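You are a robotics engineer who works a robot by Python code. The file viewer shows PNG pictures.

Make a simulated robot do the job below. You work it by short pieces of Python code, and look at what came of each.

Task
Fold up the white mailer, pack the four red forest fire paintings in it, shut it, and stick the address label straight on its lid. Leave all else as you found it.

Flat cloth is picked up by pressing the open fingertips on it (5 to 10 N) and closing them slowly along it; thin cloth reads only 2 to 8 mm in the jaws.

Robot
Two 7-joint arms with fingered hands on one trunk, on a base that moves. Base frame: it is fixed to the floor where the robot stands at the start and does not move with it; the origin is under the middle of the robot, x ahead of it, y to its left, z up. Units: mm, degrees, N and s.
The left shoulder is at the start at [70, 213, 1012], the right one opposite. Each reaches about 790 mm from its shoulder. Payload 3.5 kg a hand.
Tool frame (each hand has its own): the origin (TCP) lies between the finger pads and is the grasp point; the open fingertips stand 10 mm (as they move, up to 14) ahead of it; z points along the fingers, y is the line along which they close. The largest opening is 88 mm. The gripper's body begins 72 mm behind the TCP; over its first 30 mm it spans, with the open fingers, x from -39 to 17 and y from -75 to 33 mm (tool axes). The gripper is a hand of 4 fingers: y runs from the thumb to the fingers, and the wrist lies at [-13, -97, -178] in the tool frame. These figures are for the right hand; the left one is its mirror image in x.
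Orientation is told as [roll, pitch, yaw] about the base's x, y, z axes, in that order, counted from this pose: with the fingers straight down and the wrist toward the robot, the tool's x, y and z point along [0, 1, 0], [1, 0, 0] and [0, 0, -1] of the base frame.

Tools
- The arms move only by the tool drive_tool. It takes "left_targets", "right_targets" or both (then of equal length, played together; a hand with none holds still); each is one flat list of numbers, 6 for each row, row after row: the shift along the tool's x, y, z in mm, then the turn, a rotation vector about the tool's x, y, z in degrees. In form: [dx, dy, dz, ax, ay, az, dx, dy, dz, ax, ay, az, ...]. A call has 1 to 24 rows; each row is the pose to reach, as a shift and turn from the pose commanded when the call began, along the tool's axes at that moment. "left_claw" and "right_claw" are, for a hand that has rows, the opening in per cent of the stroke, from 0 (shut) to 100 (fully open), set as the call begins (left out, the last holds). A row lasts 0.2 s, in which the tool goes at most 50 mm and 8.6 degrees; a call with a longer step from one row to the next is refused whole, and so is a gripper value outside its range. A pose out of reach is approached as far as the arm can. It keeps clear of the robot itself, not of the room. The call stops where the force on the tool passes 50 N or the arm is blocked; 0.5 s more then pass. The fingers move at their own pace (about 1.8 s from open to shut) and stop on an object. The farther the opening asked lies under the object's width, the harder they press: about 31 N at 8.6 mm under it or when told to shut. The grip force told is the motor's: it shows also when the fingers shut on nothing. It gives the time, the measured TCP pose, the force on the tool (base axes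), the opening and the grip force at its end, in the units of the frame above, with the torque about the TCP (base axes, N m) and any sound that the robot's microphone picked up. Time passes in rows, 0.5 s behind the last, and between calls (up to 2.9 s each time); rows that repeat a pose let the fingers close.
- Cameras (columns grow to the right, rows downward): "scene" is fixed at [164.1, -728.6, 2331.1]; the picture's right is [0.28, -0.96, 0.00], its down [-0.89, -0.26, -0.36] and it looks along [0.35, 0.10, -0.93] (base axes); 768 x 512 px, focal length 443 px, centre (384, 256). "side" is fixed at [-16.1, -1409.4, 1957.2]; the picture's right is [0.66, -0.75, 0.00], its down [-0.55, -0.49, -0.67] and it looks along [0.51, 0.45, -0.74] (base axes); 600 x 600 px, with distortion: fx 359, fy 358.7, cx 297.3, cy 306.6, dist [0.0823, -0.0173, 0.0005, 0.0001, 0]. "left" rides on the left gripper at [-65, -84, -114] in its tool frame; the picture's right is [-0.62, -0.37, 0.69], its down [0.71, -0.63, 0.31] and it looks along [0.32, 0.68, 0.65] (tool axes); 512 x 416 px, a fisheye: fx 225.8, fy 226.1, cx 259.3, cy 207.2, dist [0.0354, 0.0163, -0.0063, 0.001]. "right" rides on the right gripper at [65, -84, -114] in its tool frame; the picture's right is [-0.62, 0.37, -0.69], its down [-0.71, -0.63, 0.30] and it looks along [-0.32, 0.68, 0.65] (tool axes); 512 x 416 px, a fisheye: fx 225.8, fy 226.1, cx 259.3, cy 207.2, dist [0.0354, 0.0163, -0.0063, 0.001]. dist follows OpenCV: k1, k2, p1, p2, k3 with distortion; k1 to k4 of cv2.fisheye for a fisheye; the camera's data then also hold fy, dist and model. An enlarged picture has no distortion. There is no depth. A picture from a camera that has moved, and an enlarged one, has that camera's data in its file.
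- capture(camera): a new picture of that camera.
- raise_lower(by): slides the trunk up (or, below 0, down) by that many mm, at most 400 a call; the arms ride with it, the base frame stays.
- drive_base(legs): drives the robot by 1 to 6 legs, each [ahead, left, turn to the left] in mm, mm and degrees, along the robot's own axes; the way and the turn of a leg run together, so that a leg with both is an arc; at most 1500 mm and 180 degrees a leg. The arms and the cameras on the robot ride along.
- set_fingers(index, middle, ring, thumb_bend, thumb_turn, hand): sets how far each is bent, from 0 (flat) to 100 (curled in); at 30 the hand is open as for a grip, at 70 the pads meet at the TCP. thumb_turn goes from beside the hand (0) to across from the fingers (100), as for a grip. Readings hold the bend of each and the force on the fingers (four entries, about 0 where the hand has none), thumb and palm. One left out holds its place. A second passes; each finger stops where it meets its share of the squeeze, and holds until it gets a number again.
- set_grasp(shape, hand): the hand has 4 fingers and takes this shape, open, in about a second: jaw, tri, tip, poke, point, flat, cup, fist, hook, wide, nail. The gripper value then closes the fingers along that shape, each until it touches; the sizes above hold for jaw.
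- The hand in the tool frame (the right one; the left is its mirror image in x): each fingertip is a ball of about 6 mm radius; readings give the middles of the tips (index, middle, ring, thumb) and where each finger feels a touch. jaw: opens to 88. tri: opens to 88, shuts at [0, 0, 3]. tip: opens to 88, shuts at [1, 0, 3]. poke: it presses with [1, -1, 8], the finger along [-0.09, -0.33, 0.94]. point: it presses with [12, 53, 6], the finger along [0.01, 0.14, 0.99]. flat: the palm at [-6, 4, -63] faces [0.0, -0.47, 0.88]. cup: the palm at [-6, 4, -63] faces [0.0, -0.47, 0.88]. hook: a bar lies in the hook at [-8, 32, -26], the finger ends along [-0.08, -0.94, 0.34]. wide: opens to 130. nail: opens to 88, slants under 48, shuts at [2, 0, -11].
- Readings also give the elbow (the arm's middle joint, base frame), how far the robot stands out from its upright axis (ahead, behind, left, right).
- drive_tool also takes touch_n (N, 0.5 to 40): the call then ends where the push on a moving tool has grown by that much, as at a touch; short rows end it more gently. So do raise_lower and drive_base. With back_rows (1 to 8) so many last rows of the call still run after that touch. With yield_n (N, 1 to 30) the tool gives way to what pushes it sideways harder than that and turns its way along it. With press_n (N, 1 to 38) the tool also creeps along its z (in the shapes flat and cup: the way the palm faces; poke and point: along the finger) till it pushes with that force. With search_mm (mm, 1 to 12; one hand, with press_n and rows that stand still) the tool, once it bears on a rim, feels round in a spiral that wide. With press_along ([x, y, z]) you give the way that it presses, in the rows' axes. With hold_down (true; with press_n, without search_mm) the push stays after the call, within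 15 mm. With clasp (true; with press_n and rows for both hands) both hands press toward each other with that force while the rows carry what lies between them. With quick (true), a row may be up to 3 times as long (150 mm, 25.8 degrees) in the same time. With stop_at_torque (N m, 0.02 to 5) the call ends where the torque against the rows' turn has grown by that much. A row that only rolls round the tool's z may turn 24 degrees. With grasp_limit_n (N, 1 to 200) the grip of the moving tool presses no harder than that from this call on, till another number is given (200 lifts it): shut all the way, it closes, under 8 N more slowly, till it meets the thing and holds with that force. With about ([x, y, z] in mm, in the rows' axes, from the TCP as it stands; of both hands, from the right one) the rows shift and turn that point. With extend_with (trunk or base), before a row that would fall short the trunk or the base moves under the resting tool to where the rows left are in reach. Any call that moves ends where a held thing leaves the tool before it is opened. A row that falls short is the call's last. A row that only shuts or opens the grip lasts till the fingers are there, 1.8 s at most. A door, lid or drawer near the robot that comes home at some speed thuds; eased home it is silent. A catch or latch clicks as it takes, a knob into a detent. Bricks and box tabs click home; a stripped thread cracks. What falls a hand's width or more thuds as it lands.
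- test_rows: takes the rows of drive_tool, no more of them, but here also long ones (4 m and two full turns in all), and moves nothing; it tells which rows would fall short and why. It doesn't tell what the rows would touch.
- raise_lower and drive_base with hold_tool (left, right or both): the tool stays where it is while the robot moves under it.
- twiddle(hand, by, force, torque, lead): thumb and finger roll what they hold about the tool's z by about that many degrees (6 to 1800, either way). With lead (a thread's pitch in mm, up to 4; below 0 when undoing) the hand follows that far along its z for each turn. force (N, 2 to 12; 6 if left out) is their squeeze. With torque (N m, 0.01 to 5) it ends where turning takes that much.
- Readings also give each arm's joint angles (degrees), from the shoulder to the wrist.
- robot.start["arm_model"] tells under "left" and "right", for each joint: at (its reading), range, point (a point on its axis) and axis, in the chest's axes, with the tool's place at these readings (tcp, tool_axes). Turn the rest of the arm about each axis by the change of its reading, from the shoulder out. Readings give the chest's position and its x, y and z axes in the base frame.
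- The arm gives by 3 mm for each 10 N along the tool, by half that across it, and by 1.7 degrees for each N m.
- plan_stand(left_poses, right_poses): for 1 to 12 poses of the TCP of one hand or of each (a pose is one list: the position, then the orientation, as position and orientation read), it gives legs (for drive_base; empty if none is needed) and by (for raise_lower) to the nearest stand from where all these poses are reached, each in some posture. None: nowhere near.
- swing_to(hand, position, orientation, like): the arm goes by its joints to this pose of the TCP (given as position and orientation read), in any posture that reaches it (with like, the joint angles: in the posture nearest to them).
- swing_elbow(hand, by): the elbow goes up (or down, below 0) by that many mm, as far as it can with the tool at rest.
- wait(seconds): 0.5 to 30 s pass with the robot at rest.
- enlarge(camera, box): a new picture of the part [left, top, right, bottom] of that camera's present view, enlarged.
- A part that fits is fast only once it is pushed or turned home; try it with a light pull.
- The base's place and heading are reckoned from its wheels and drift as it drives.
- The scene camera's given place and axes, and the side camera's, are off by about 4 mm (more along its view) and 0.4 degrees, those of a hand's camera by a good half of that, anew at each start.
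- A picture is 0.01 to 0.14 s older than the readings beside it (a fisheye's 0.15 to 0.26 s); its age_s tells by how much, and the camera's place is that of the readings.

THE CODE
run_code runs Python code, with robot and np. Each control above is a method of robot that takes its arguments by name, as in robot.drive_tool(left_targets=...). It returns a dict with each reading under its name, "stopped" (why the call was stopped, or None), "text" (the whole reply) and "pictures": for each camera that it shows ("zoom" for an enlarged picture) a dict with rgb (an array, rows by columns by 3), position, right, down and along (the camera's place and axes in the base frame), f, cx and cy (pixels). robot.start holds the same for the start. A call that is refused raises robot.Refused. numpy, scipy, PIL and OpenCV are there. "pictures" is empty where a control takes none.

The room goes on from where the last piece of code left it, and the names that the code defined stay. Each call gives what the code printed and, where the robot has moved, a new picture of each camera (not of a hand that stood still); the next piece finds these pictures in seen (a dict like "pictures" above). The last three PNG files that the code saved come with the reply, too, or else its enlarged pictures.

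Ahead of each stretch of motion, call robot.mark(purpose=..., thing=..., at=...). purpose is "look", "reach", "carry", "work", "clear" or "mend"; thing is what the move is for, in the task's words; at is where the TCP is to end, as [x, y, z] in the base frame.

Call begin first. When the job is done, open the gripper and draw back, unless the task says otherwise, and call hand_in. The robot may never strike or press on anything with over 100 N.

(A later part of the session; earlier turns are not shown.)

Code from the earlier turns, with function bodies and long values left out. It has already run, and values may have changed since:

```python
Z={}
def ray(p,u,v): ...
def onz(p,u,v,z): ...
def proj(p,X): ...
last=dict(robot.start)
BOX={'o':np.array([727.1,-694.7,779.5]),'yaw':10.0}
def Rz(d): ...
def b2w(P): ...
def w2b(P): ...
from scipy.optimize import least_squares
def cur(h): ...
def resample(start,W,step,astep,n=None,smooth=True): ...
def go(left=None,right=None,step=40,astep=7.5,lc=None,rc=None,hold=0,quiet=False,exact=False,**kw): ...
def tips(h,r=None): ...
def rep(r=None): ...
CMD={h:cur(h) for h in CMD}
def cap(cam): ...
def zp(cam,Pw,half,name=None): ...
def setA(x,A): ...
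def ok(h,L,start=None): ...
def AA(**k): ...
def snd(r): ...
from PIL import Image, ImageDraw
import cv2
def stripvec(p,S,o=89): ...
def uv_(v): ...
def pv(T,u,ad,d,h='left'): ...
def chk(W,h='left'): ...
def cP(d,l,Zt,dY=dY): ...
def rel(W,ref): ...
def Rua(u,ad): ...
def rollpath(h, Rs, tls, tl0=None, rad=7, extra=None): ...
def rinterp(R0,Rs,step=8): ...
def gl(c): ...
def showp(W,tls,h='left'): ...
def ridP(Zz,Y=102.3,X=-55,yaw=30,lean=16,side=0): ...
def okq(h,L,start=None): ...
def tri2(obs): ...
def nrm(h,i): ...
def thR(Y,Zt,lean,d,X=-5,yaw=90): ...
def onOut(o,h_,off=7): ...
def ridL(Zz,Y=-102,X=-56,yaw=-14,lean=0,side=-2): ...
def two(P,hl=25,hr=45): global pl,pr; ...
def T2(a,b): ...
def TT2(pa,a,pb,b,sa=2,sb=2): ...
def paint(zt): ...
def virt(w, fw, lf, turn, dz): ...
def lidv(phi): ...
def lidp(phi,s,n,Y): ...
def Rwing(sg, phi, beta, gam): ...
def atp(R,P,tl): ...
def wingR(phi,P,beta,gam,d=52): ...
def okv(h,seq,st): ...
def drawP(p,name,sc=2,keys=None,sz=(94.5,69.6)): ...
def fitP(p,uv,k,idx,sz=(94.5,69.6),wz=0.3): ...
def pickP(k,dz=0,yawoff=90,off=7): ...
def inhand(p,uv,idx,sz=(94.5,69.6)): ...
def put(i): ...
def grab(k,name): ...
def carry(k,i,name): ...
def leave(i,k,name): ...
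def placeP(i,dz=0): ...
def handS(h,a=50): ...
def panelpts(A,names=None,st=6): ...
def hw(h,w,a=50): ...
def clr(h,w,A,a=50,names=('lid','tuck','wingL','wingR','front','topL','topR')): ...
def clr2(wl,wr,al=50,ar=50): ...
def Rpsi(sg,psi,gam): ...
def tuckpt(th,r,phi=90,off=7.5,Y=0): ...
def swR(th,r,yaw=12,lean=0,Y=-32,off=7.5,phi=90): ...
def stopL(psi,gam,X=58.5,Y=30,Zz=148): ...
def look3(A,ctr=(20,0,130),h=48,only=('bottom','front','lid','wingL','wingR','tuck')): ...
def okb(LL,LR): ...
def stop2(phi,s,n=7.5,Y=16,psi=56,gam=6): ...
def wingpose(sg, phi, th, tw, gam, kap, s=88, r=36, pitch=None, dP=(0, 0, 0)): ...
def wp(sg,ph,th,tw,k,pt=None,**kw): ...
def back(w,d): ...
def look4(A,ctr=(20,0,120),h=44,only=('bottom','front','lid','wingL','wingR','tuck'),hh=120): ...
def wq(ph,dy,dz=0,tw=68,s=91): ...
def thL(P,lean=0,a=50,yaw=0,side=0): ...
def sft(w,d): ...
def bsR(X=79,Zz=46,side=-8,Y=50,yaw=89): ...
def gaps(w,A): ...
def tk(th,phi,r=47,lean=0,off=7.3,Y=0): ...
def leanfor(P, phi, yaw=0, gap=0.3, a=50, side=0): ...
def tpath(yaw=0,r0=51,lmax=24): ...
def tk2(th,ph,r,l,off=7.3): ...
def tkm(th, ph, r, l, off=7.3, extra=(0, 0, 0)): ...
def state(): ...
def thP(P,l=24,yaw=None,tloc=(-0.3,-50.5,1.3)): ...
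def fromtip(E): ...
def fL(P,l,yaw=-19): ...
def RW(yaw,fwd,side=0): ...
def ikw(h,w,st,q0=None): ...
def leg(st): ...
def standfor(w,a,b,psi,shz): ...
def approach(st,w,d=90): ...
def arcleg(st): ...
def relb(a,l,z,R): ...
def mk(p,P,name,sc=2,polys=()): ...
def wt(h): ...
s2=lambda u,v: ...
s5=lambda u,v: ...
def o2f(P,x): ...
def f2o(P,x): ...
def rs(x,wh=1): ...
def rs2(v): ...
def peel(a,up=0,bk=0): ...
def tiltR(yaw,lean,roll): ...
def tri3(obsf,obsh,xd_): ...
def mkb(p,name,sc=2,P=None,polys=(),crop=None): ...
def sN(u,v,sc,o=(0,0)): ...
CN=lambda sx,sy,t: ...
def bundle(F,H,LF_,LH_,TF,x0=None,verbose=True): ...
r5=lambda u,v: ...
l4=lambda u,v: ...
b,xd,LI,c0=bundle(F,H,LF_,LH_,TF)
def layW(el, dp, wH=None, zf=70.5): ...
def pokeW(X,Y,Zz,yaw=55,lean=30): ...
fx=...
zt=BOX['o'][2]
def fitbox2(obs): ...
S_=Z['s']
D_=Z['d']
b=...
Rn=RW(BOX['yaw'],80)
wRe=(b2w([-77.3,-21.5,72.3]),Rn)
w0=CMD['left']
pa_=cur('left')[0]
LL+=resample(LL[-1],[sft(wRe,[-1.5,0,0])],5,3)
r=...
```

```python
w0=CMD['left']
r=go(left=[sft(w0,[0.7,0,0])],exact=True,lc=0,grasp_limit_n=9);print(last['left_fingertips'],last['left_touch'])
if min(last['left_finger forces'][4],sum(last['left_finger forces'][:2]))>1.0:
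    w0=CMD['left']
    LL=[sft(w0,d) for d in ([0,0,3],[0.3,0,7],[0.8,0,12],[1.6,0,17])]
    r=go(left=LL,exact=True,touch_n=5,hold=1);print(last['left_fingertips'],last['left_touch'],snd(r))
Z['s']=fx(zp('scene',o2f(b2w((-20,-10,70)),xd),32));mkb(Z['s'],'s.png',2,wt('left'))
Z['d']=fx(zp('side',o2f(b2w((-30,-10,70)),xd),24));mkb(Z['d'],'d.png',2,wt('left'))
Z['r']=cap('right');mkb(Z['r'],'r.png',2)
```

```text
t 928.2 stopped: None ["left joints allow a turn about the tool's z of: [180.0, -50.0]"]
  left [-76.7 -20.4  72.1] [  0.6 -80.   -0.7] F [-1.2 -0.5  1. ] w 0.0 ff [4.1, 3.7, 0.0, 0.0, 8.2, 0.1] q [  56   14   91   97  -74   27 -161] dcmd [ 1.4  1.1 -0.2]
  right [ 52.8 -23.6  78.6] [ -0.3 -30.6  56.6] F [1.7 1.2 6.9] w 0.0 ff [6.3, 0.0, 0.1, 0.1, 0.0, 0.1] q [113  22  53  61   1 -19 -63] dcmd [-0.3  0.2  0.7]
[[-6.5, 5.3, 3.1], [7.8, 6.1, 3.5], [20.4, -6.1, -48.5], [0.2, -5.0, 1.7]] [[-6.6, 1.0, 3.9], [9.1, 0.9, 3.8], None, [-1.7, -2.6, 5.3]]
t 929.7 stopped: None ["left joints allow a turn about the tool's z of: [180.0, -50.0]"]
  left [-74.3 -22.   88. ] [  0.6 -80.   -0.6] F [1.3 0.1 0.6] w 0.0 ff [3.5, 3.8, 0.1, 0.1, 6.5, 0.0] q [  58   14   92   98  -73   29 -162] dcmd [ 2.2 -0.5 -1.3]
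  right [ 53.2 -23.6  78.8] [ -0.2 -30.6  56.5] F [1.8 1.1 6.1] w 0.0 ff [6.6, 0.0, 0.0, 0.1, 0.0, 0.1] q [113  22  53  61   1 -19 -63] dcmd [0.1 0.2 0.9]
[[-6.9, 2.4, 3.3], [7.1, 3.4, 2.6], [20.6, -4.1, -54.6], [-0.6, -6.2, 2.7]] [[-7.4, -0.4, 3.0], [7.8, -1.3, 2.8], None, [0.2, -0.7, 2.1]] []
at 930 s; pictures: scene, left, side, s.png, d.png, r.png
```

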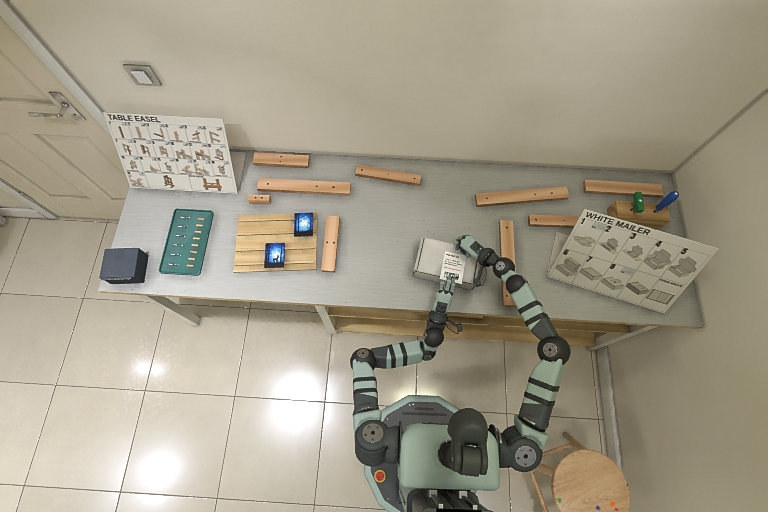

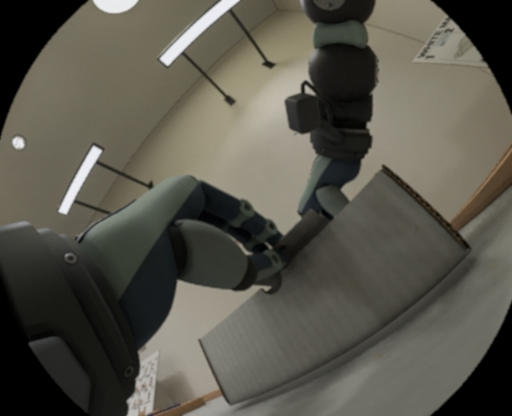

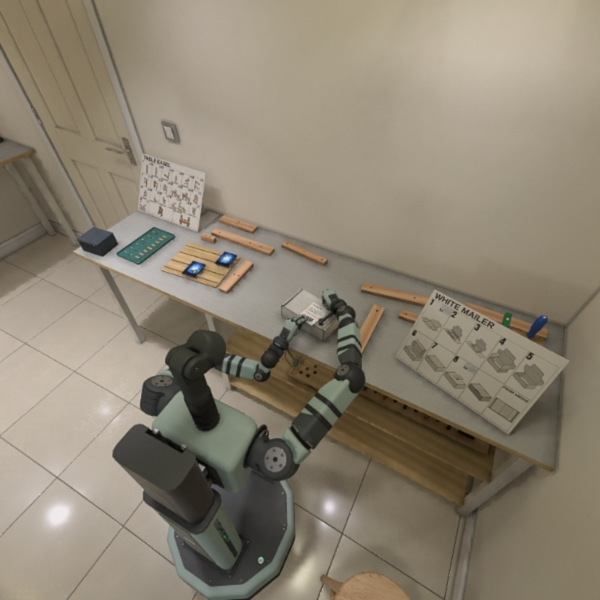

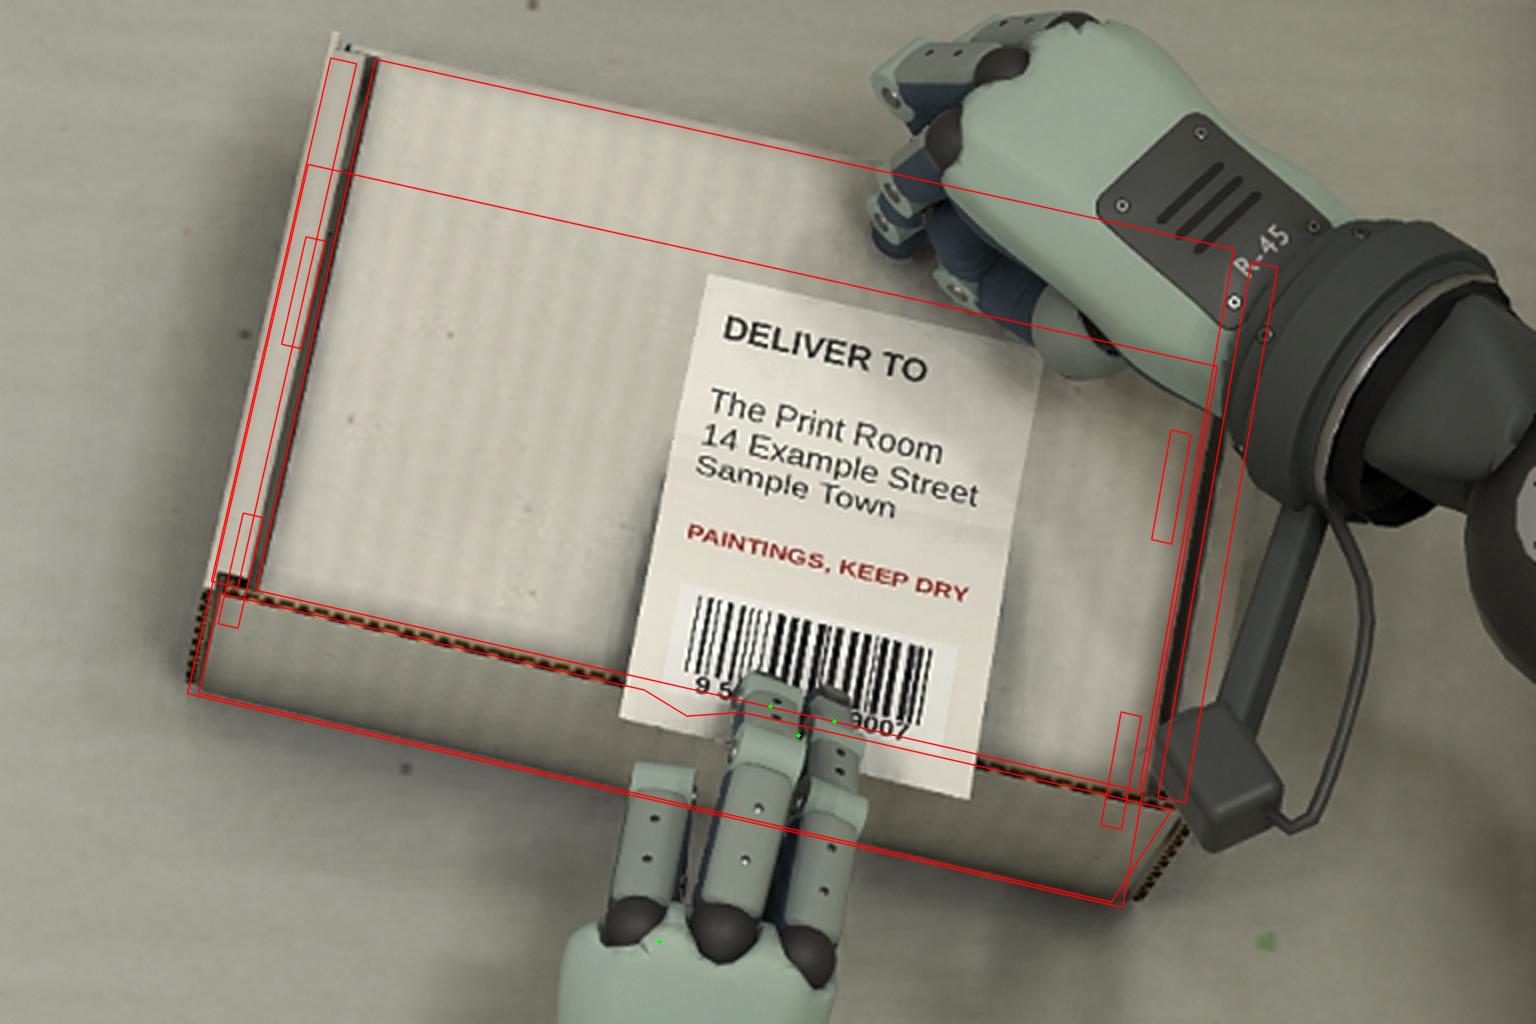

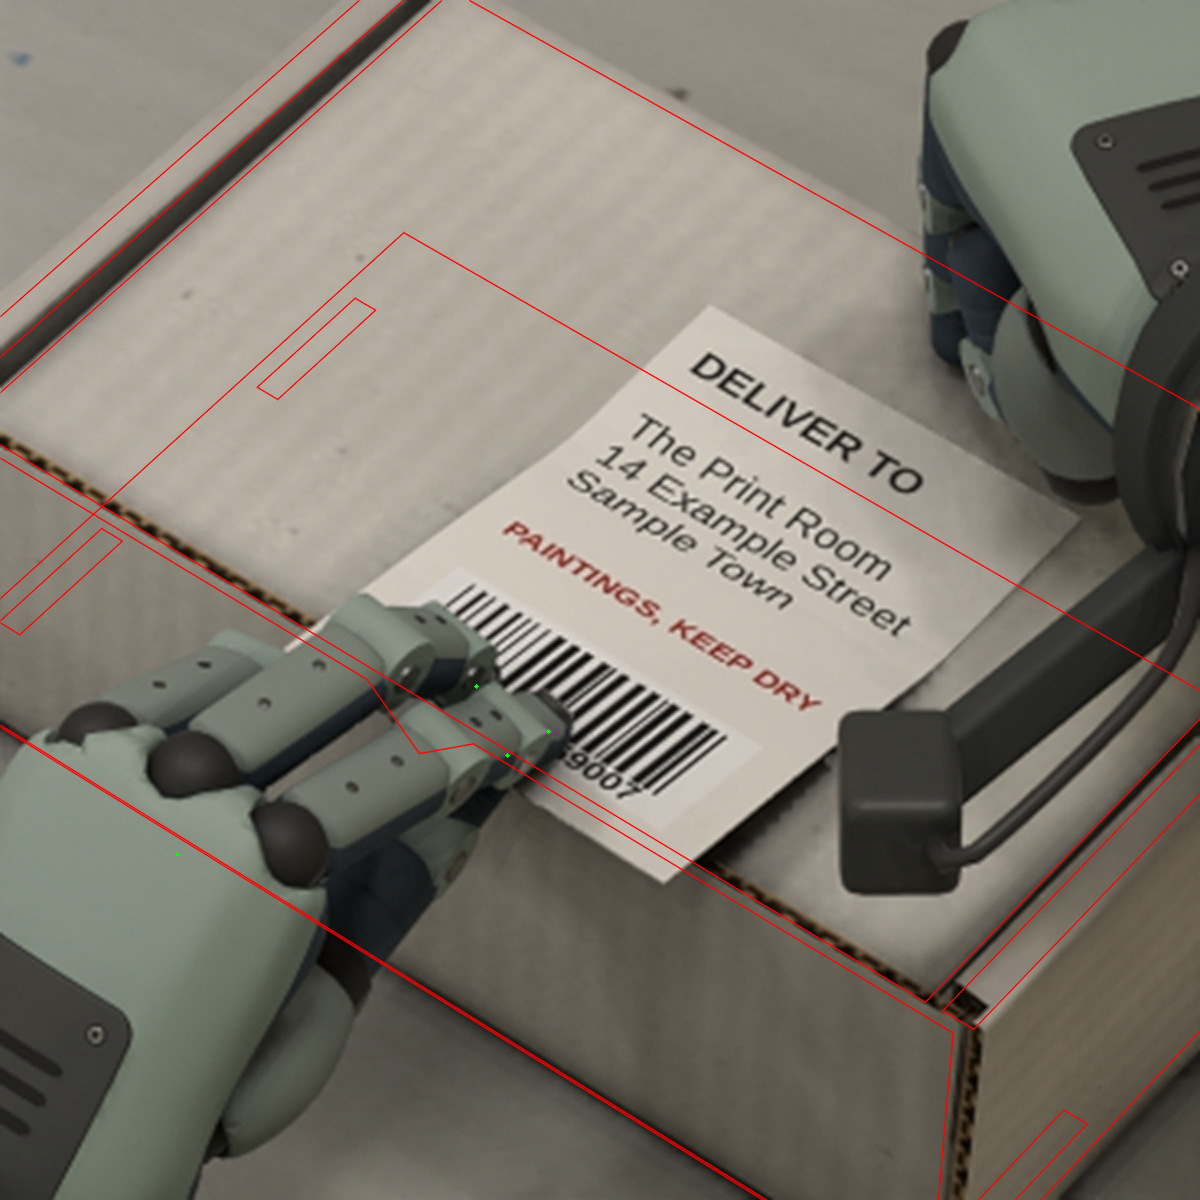

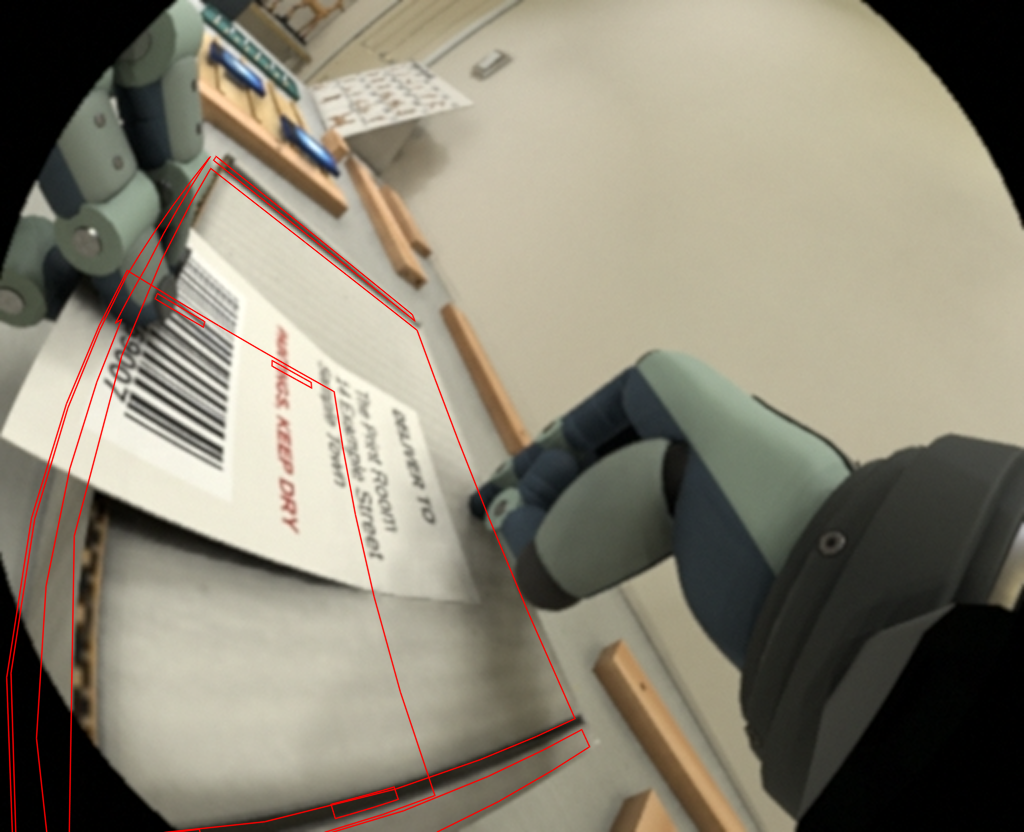

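```python
dp=CMD['left'][0]-cur('left')[0];Yt=w2b(cur('left')[0])[1]
def pl(el,rad,lean): return b2w([-5-rad*np.cos(np.radians(el)),Yt,68.6+rad*np.sin(np.radians(el))])+dp,RW(BOX['yaw'],lean)
LL=[pl(el,71.6,ln) for el,ln in ((19,76),(23,72),(27,68),(31,64),(35,60),(38,57))]+[pl(38.5,rad,56) for rad in (73.5,75.5,77.5,79.5)]
print(okq('left',LL),[clr2(w,CMD['right'],7,7) for w in LL[::3]])
if ok('left',LL):
    robot.mark(purpose='mend',thing='address label (peel it off the wrong place)',at=LL[-1][0].tolist())
    r=go(left=LL,exact=True,touch_n=4,hold=1);print(last['left_fingertips'],last['left_touch'],snd(r))
    Z['s']=fx(zp('scene',o2f(b2w((-20,-10,70)),xd),32));mkb(Z['s'],'s.png',2,wt('left'))
    Z['d']=fx(zp('side',o2f(b2w((-20,-10,80)),xd),26));mkb(Z['d'],'d.png',2,wt('left'))
    Z['r']=cap('right');mkb(Z['r'],'r.png',2)
```

```text
every row is in reach [50, 50, 52, 52]
t 932.4 stopped: None ["left joints allow a turn about the tool's z of: [170.0, -60.0]"]
  left [-68.8 -22.3 117.5] [  0.5 -56.   -0.5] F [-1.   0.7 -0.2] w 0.0 ff [3.5, 3.9, 0.1, 0.0, 6.9, 0.0] q [  72   19  100  108  -46   68 -146] dcmd [ 0.6 -0.8 -1.8]
  right [ 52.9 -23.7  79.9] [ -0.2 -30.4  56.6] F [-1.3 -0.7  7.2] w 0.0 ff [6.7, 0.0, 0.0, 0.1, 0.1, 0.0] q [113  22  53  61   1 -19 -63] dcmd [-0.2  0.1  2. ]
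[[-6.9, 2.4, 3.3], [7.1, 3.4, 2.6], [20.6, -4.1, -54.6], [0.0, -5.4, 1.5]] [[-7.3, -0.8, 3.0], [7.0, -0.6, 3.4], None, [0.0, -1.6, 1.6]] []
at 932 s; pictures: scene, left, side, s.png, d.png, r.png
```

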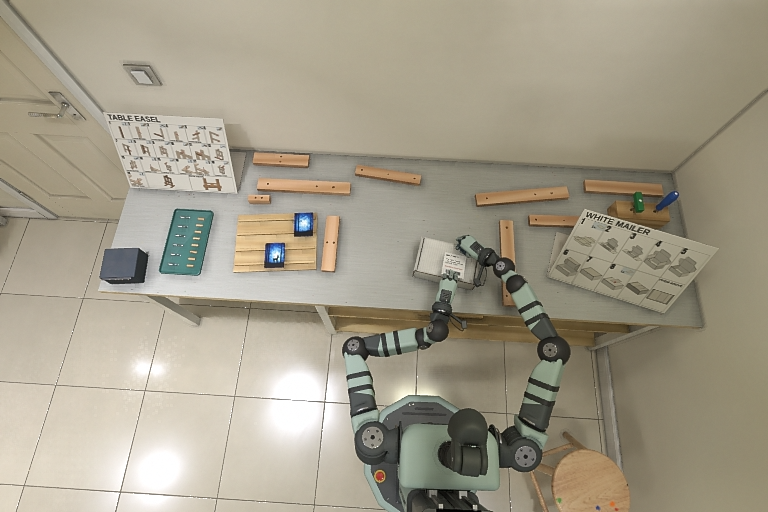

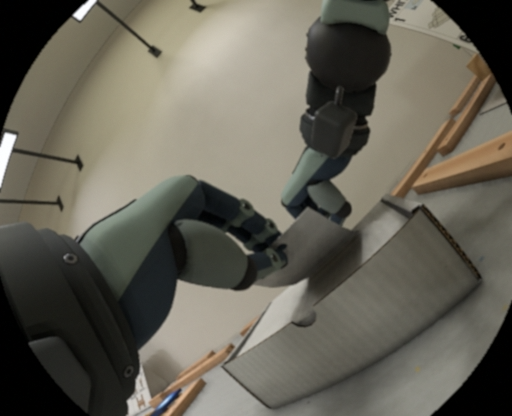

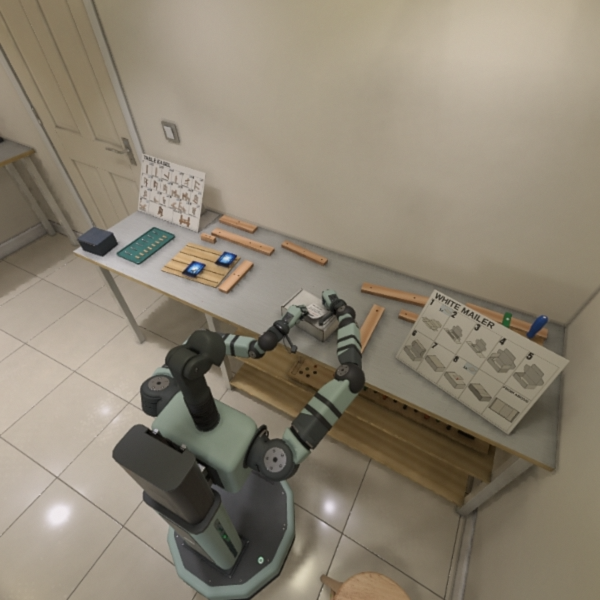

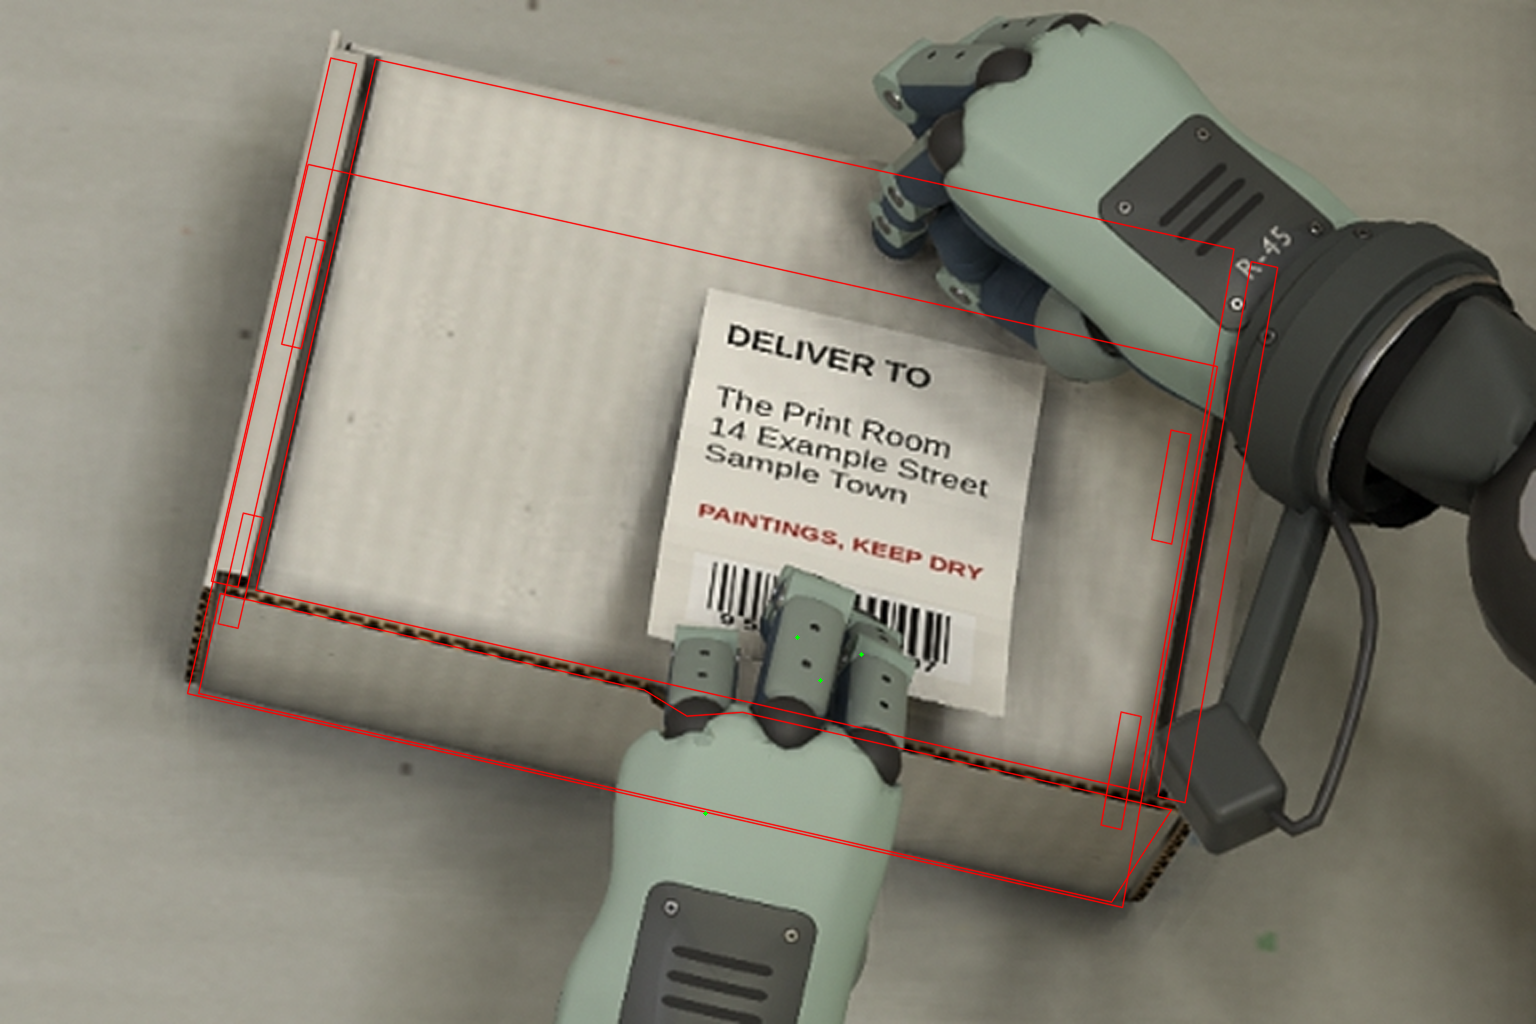

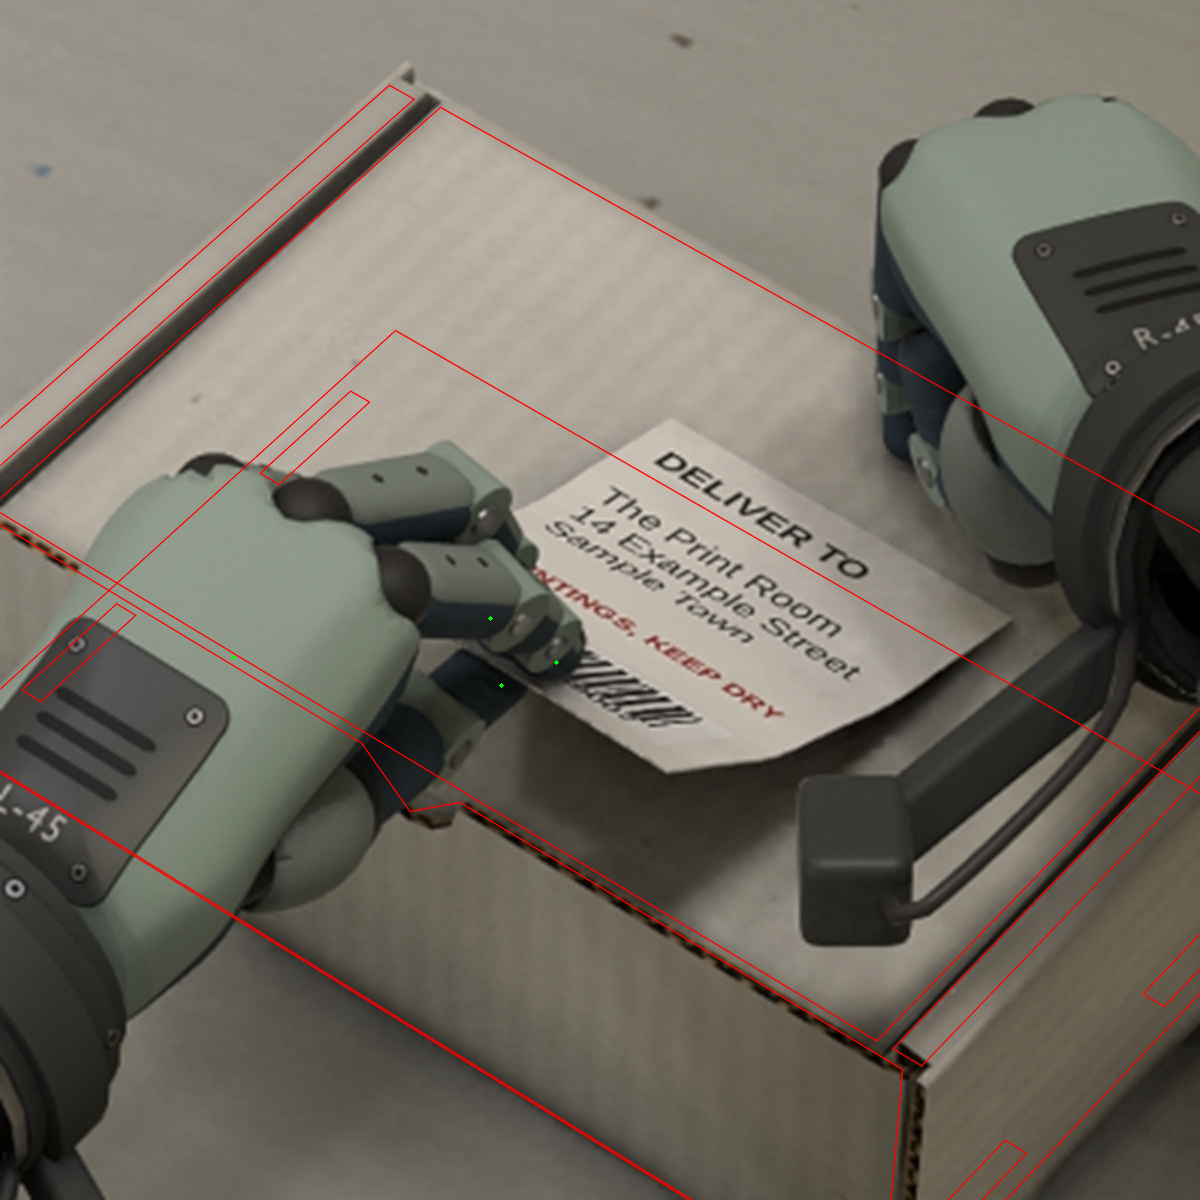

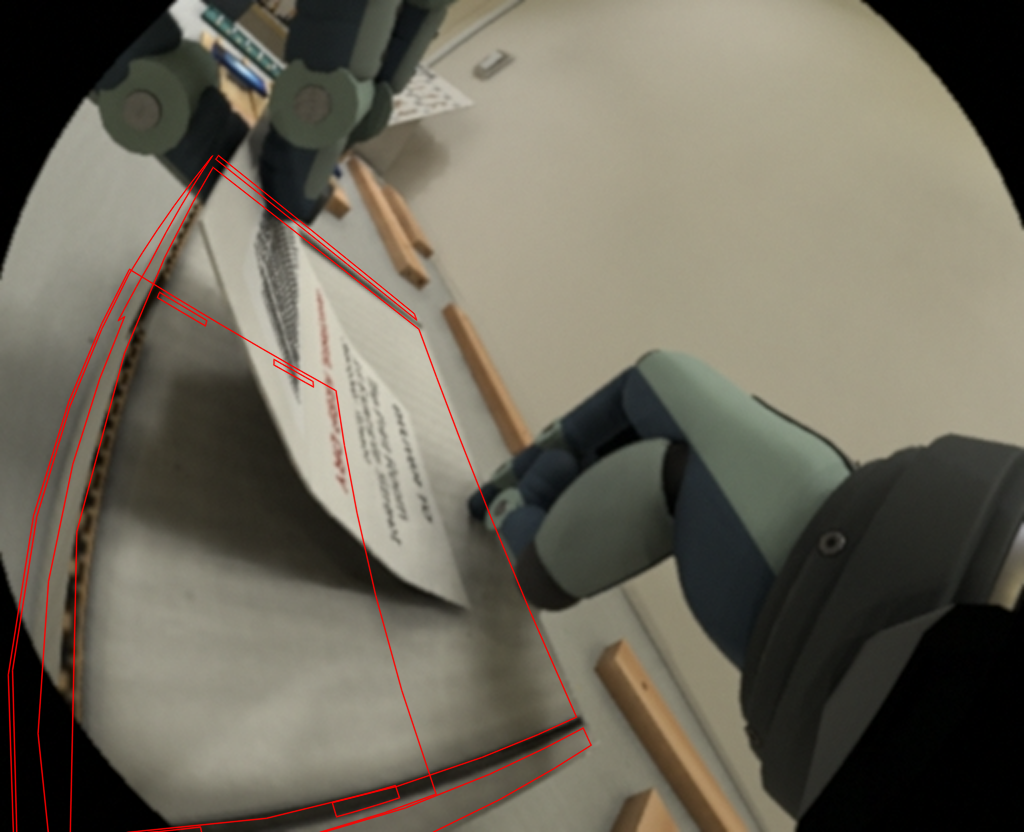

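```python
rep();print(tips('left').round(1),tips('right').round(1),last['left_fingertips'],last['left_finger bends'] if 'left_finger bends' in last else [k for k in last.keys()])
Z['s']=fx(zp('scene',o2f(b2w((-20,-10,70)),xd),32));mkb(Z['s'],'s.png',2,wt('left'))
Z['d']=fx(zp('side',o2f(b2w((-20,-10,70)),xd),28));mkb(Z['d'],'d.png',2,wt('left'))
Z['r']=cap('right');Image.fromarray(Z['r']['rgb']).resize((1536,1248),Image.LANCZOS).save('r.png')
```

```text
t 932.4 stopped: None ["left joints allow a turn about the tool's z of: [170.0, -60.0]"]
  left [-68.8 -22.3 117.5] [  0.5 -56.   -0.5] F [-1.   0.7 -0.2] w 0.0 ff [3.5, 3.9, 0.1, 0.0, 6.9, 0.0] q [  72   19  100  108  -46   68 -146] dcmd [ 0.6 -0.8 -1.8]
  right [ 52.9 -23.7  79.9] [ -0.2 -30.4  56.6] F [-1.3 -0.7  7.2] w 0.0 ff [6.7, 0.0, 0.0, 0.1, 0.1, 0.0] q [113  22  53  61   1 -19 -63] dcmd [-0.2  0.1  2. ]
[[ -64.7  -29.3  117.6]
 [ -64.7  -15.3  118.9]
 [-116.3   -1.8  144.8]
 [ -70.6  -22.3  112.2]] [[ 47.3 -26.7  77. ]
 [ 46.  -47.3 112.1]
 [ 53.9 -59.  116.4]
 [ 38.  -36.1 107.5]] [[-6.9, 2.4, 3.3], [7.1, 3.4, 2.6], [20.6, -4.1, -54.6], [0.0, -5.4, 1.5]] ['stopped', 'text', 'clock', 'left_position', 'left_orientation', 'left_contact_force', 'left_torque', 'left_width', 'left_gripper_force', 'left_shape', 'left_bend', 'left_finger forces', 'left_fingertips', 'left_joint angles', 'left_elbow', 'right_position', 'right_orientation', 'right_contact_force', 'right_torque', 'right_width', 'right_gripper_force', 'right_shape', 'right_bend', 'right_finger forces', 'right_fingertips', 'right_joint angles', 'right_elbow', 'trunk travel left (down, up)', 'robot x, y, heading', 'stands out', 'chest position', 'chest axes', 'pictures', 'arm_model', "left joints allow a turn about the tool's z of", "right joints allow a turn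 about the tool's z of", 'left_touch', 'stopped in row 5 (left hand)', 'left_mean force', 'left_still pressing with', 'right_mean force', 'stopped in row 7 (right hand)', 'right_touch', 'stopped in row 6 (right hand)', 'stopped in row 4 (right hand)', 'right hand out of reach, approached as far as the arm can', 'stopped in row 5 (right hand)', 'left hand out of reach, approached as far as the arm can', 'stopped in row 3 (right hand)', 'right_still pressing with', 'stopped in row 10 (left hand)', 'stopped in row 6 (left hand)', 'stopped in row 2 (left hand)', 'stopped in row 3 (left hand)', 'heard']
at 932 s; pictures: s.png, d.png, r.png
```

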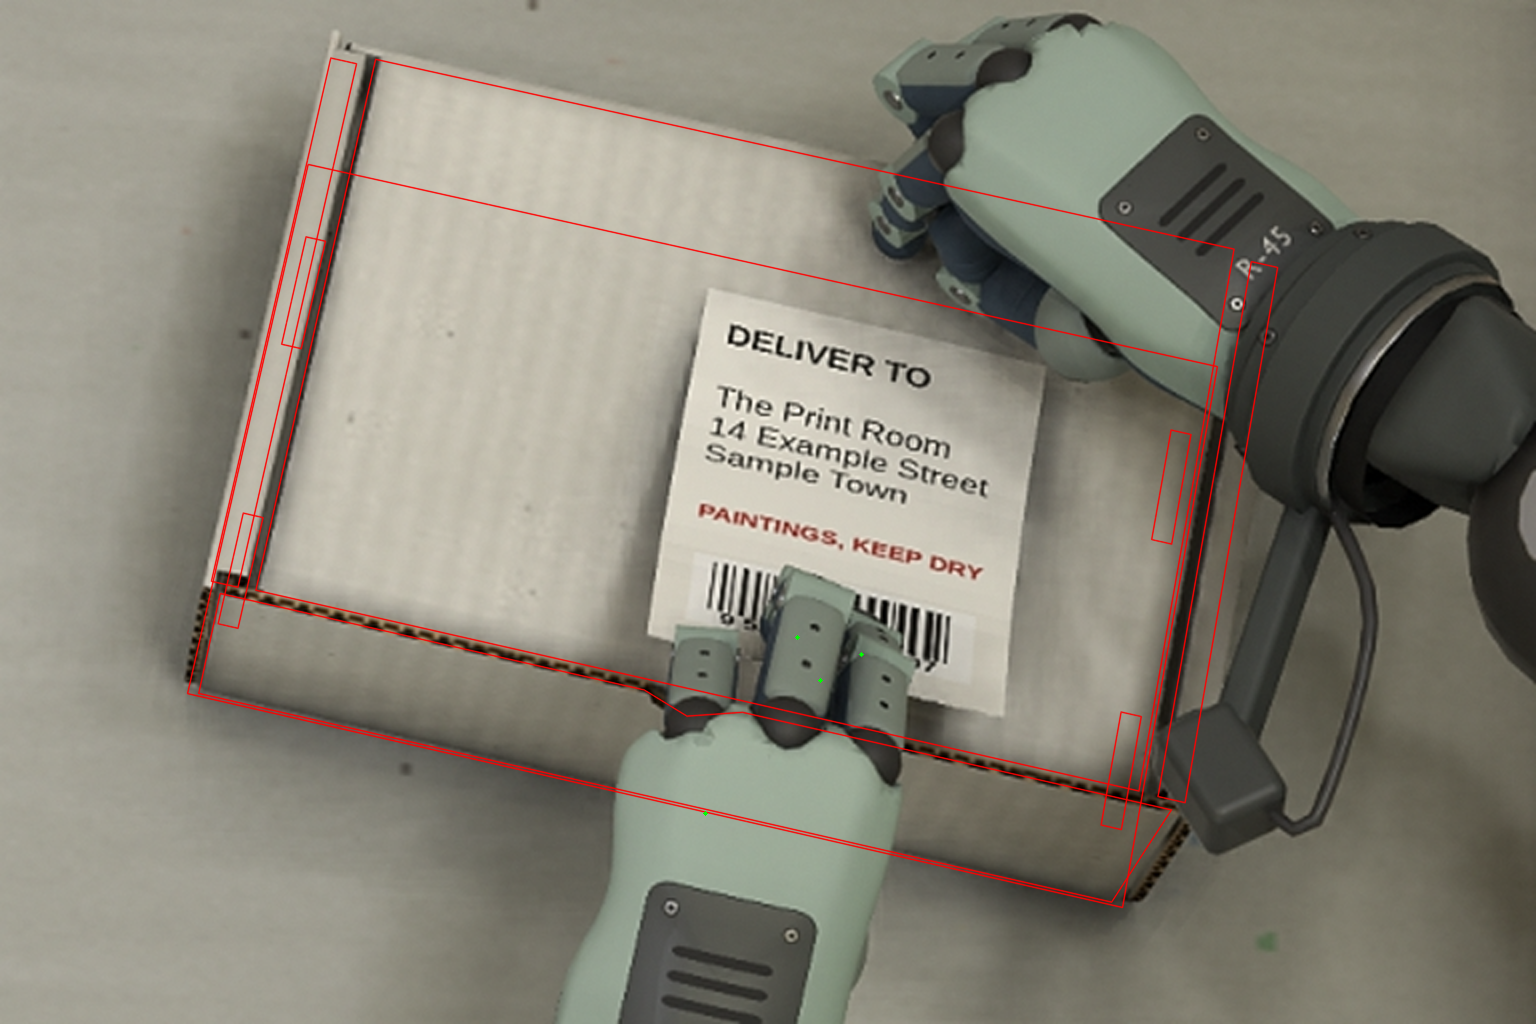

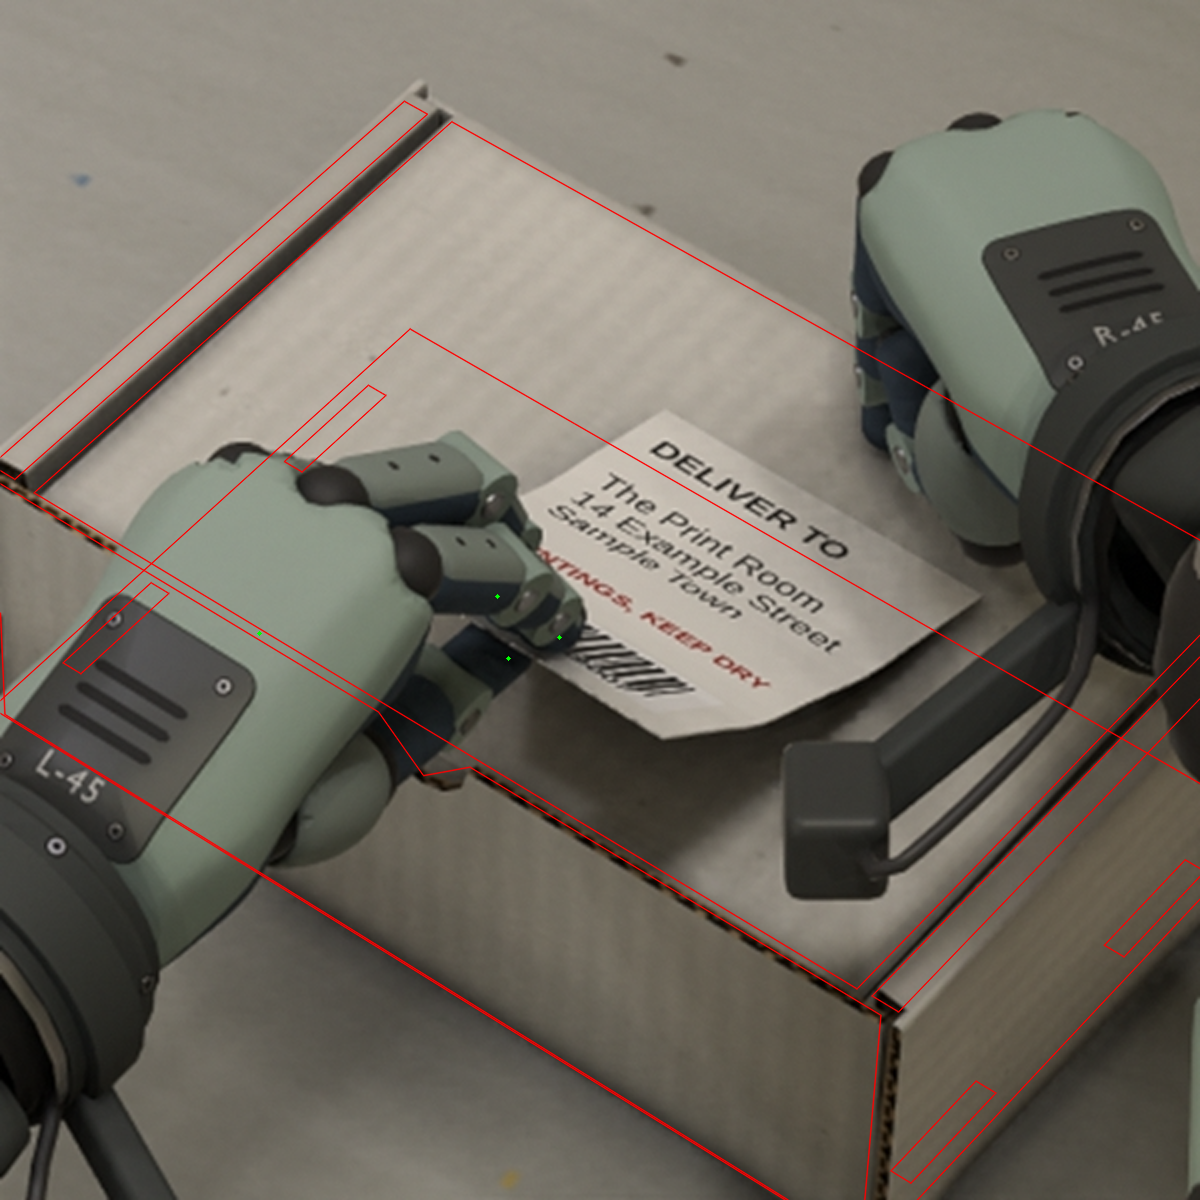

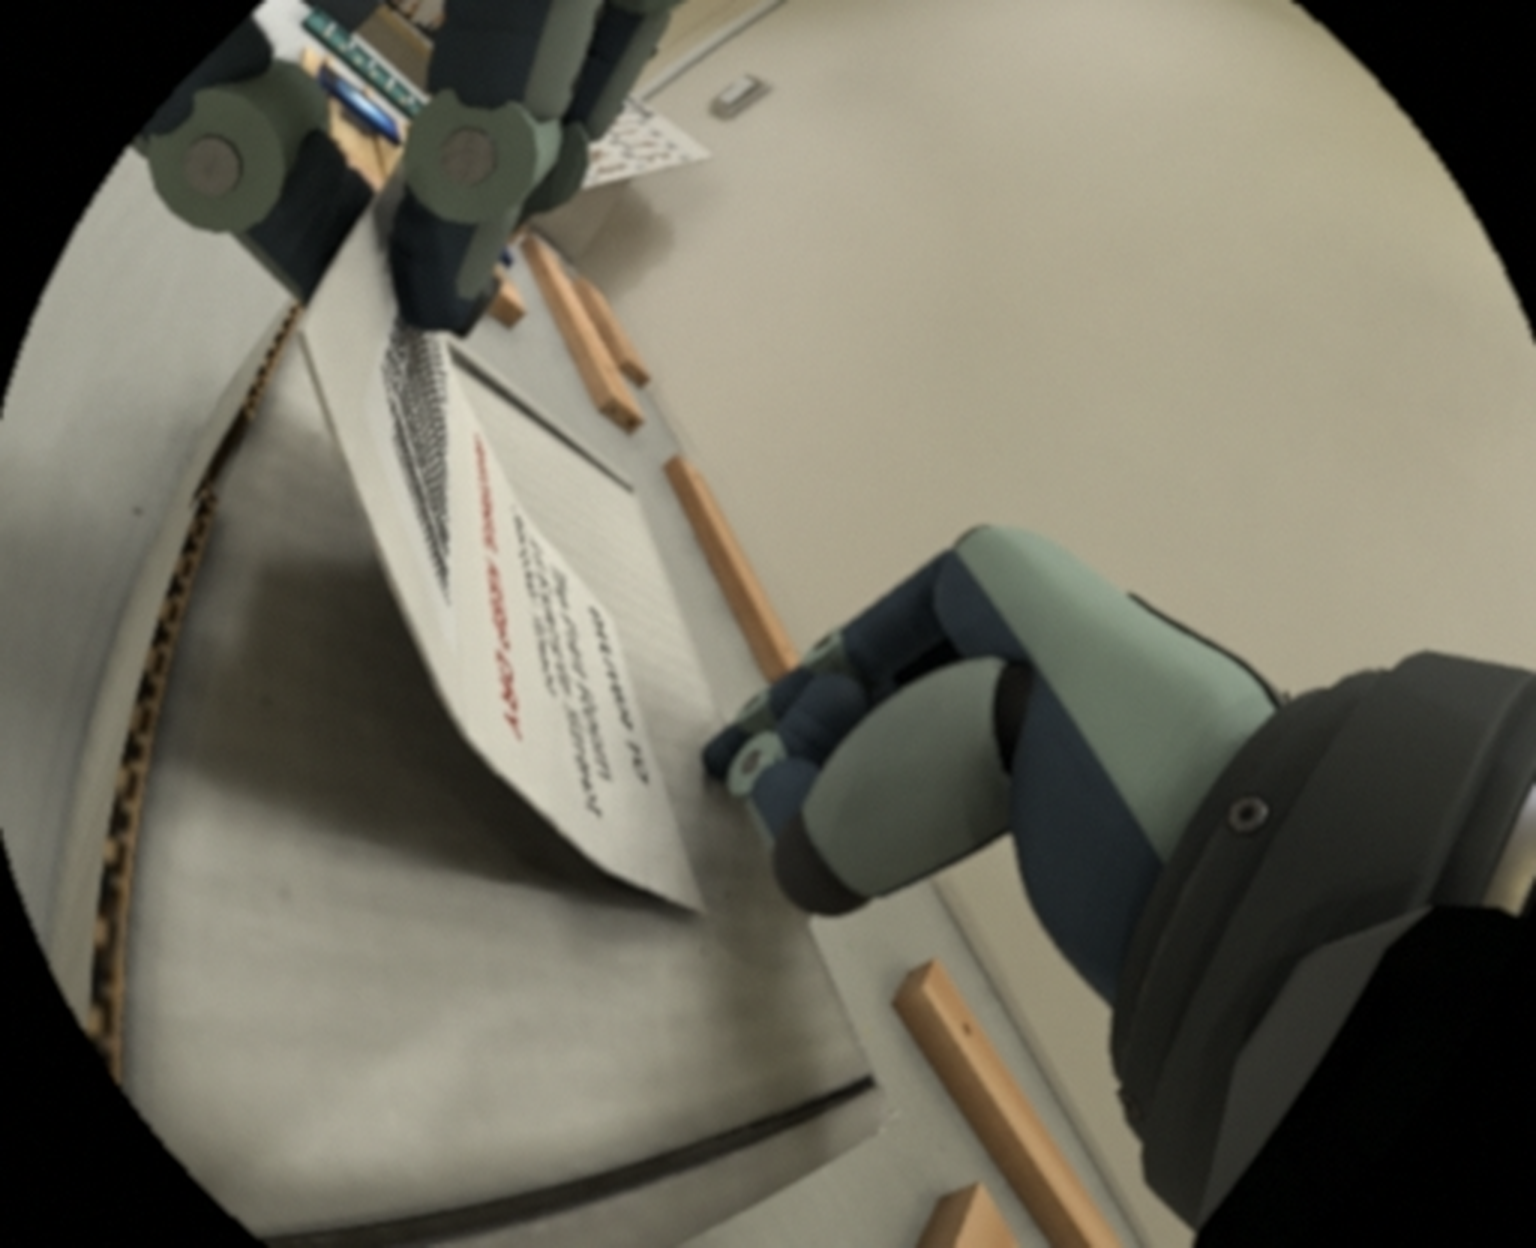

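```python
x=fitbox2([(Z['s'],s2(334,32),CN(1,1,True)),(Z['s'],s2(204,588),CN(-1,1,True)),(Z['s'],s2(187,684),CN(-1,1,False)),(Z['s'],s2(1141,901),CN(-1,-1,False)),(Z['d'],s2(418,80),CN(1,1,True)),(Z['d'],s2(897,1028),CN(-1,-1,True))])
def s3(u,v): return np.array([(u+.5)/3-.5,(v+.5)/3-.5])
def tri2(obs):
    A=np.zeros((3,3));b=np.zeros(3)
    for p,uv in obs:
        o,d=ray(p,*uv);d=d/np.linalg.norm(d);M=np.eye(3)-np.outer(d,d);A+=M;b+=M@o
    return np.linalg.solve(A,b)
for nm,a,b_,c_ in [('TL',(708,288),(667,408),None),('TR',(1046,368),(983,597),(702,912)),('BR',(1003,717),(664,739),(303,333))]:
    o=[(Z['s'],s2(*a)),(Z['d'],s2(*b_))]
    print(nm,w2b(tri2(o)).round(1), w2b(tri2([o[0],(Z['r'],s3(*c_))])).round(1) if c_ else '')
print('TL/TR on lid',w2b(onz(Z['s'],*s2(708,288),BOX['o'][2]+70)).round(1),w2b(onz(Z['s'],*s2(1046,368),BOX['o'][2]+70)).round(1))
# side edge from right cam on the plane Y=-60
def onY(p,uv,Y):
    o,d=ray(p,*uv);o=w2b(o);d=d@Rz(BOX['yaw']);return o+d*(Y-o[1])/d[1]
E=np.array([onY(Z['r'],s3(*q),-59) for q in [(303,333),(462,735),(603,872),(702,912)]]);print(E.round(1),np.linalg.norm(np.diff(E,axis=0),axis=1).round(1),np.degrees(np.arctan2(np.diff(E[:,2]),np.diff(E[:,0]))).round(1))
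```

```text
[ 761.5 -825.8    2.2] [ 0.   0.7  0.6 -1.3 -0.5  0.8 -1.5  1.7  0.   0.3  1.8 -1.4]
TL [29.  14.8 71.1] 
TR [ 27.9 -61.3  70.7] [ 27.6 -61.   71.3]
BR [-73. -60. 120.] [-70.3 -60.4 118.9]
TL/TR on lid [29.5 14.7 70. ] [ 28.4 -61.5  70. ]
[[-68.7 -59.  118.9]
 [-39.2 -59.   95.4]
 [ -2.8 -59.   77.3]
 [ 32.1 -59.   68.2]] [37.7 40.7 36. ] [-38.5 -26.5 -14.6]
at 932 s; pictures: none, as the robot has not moved
```

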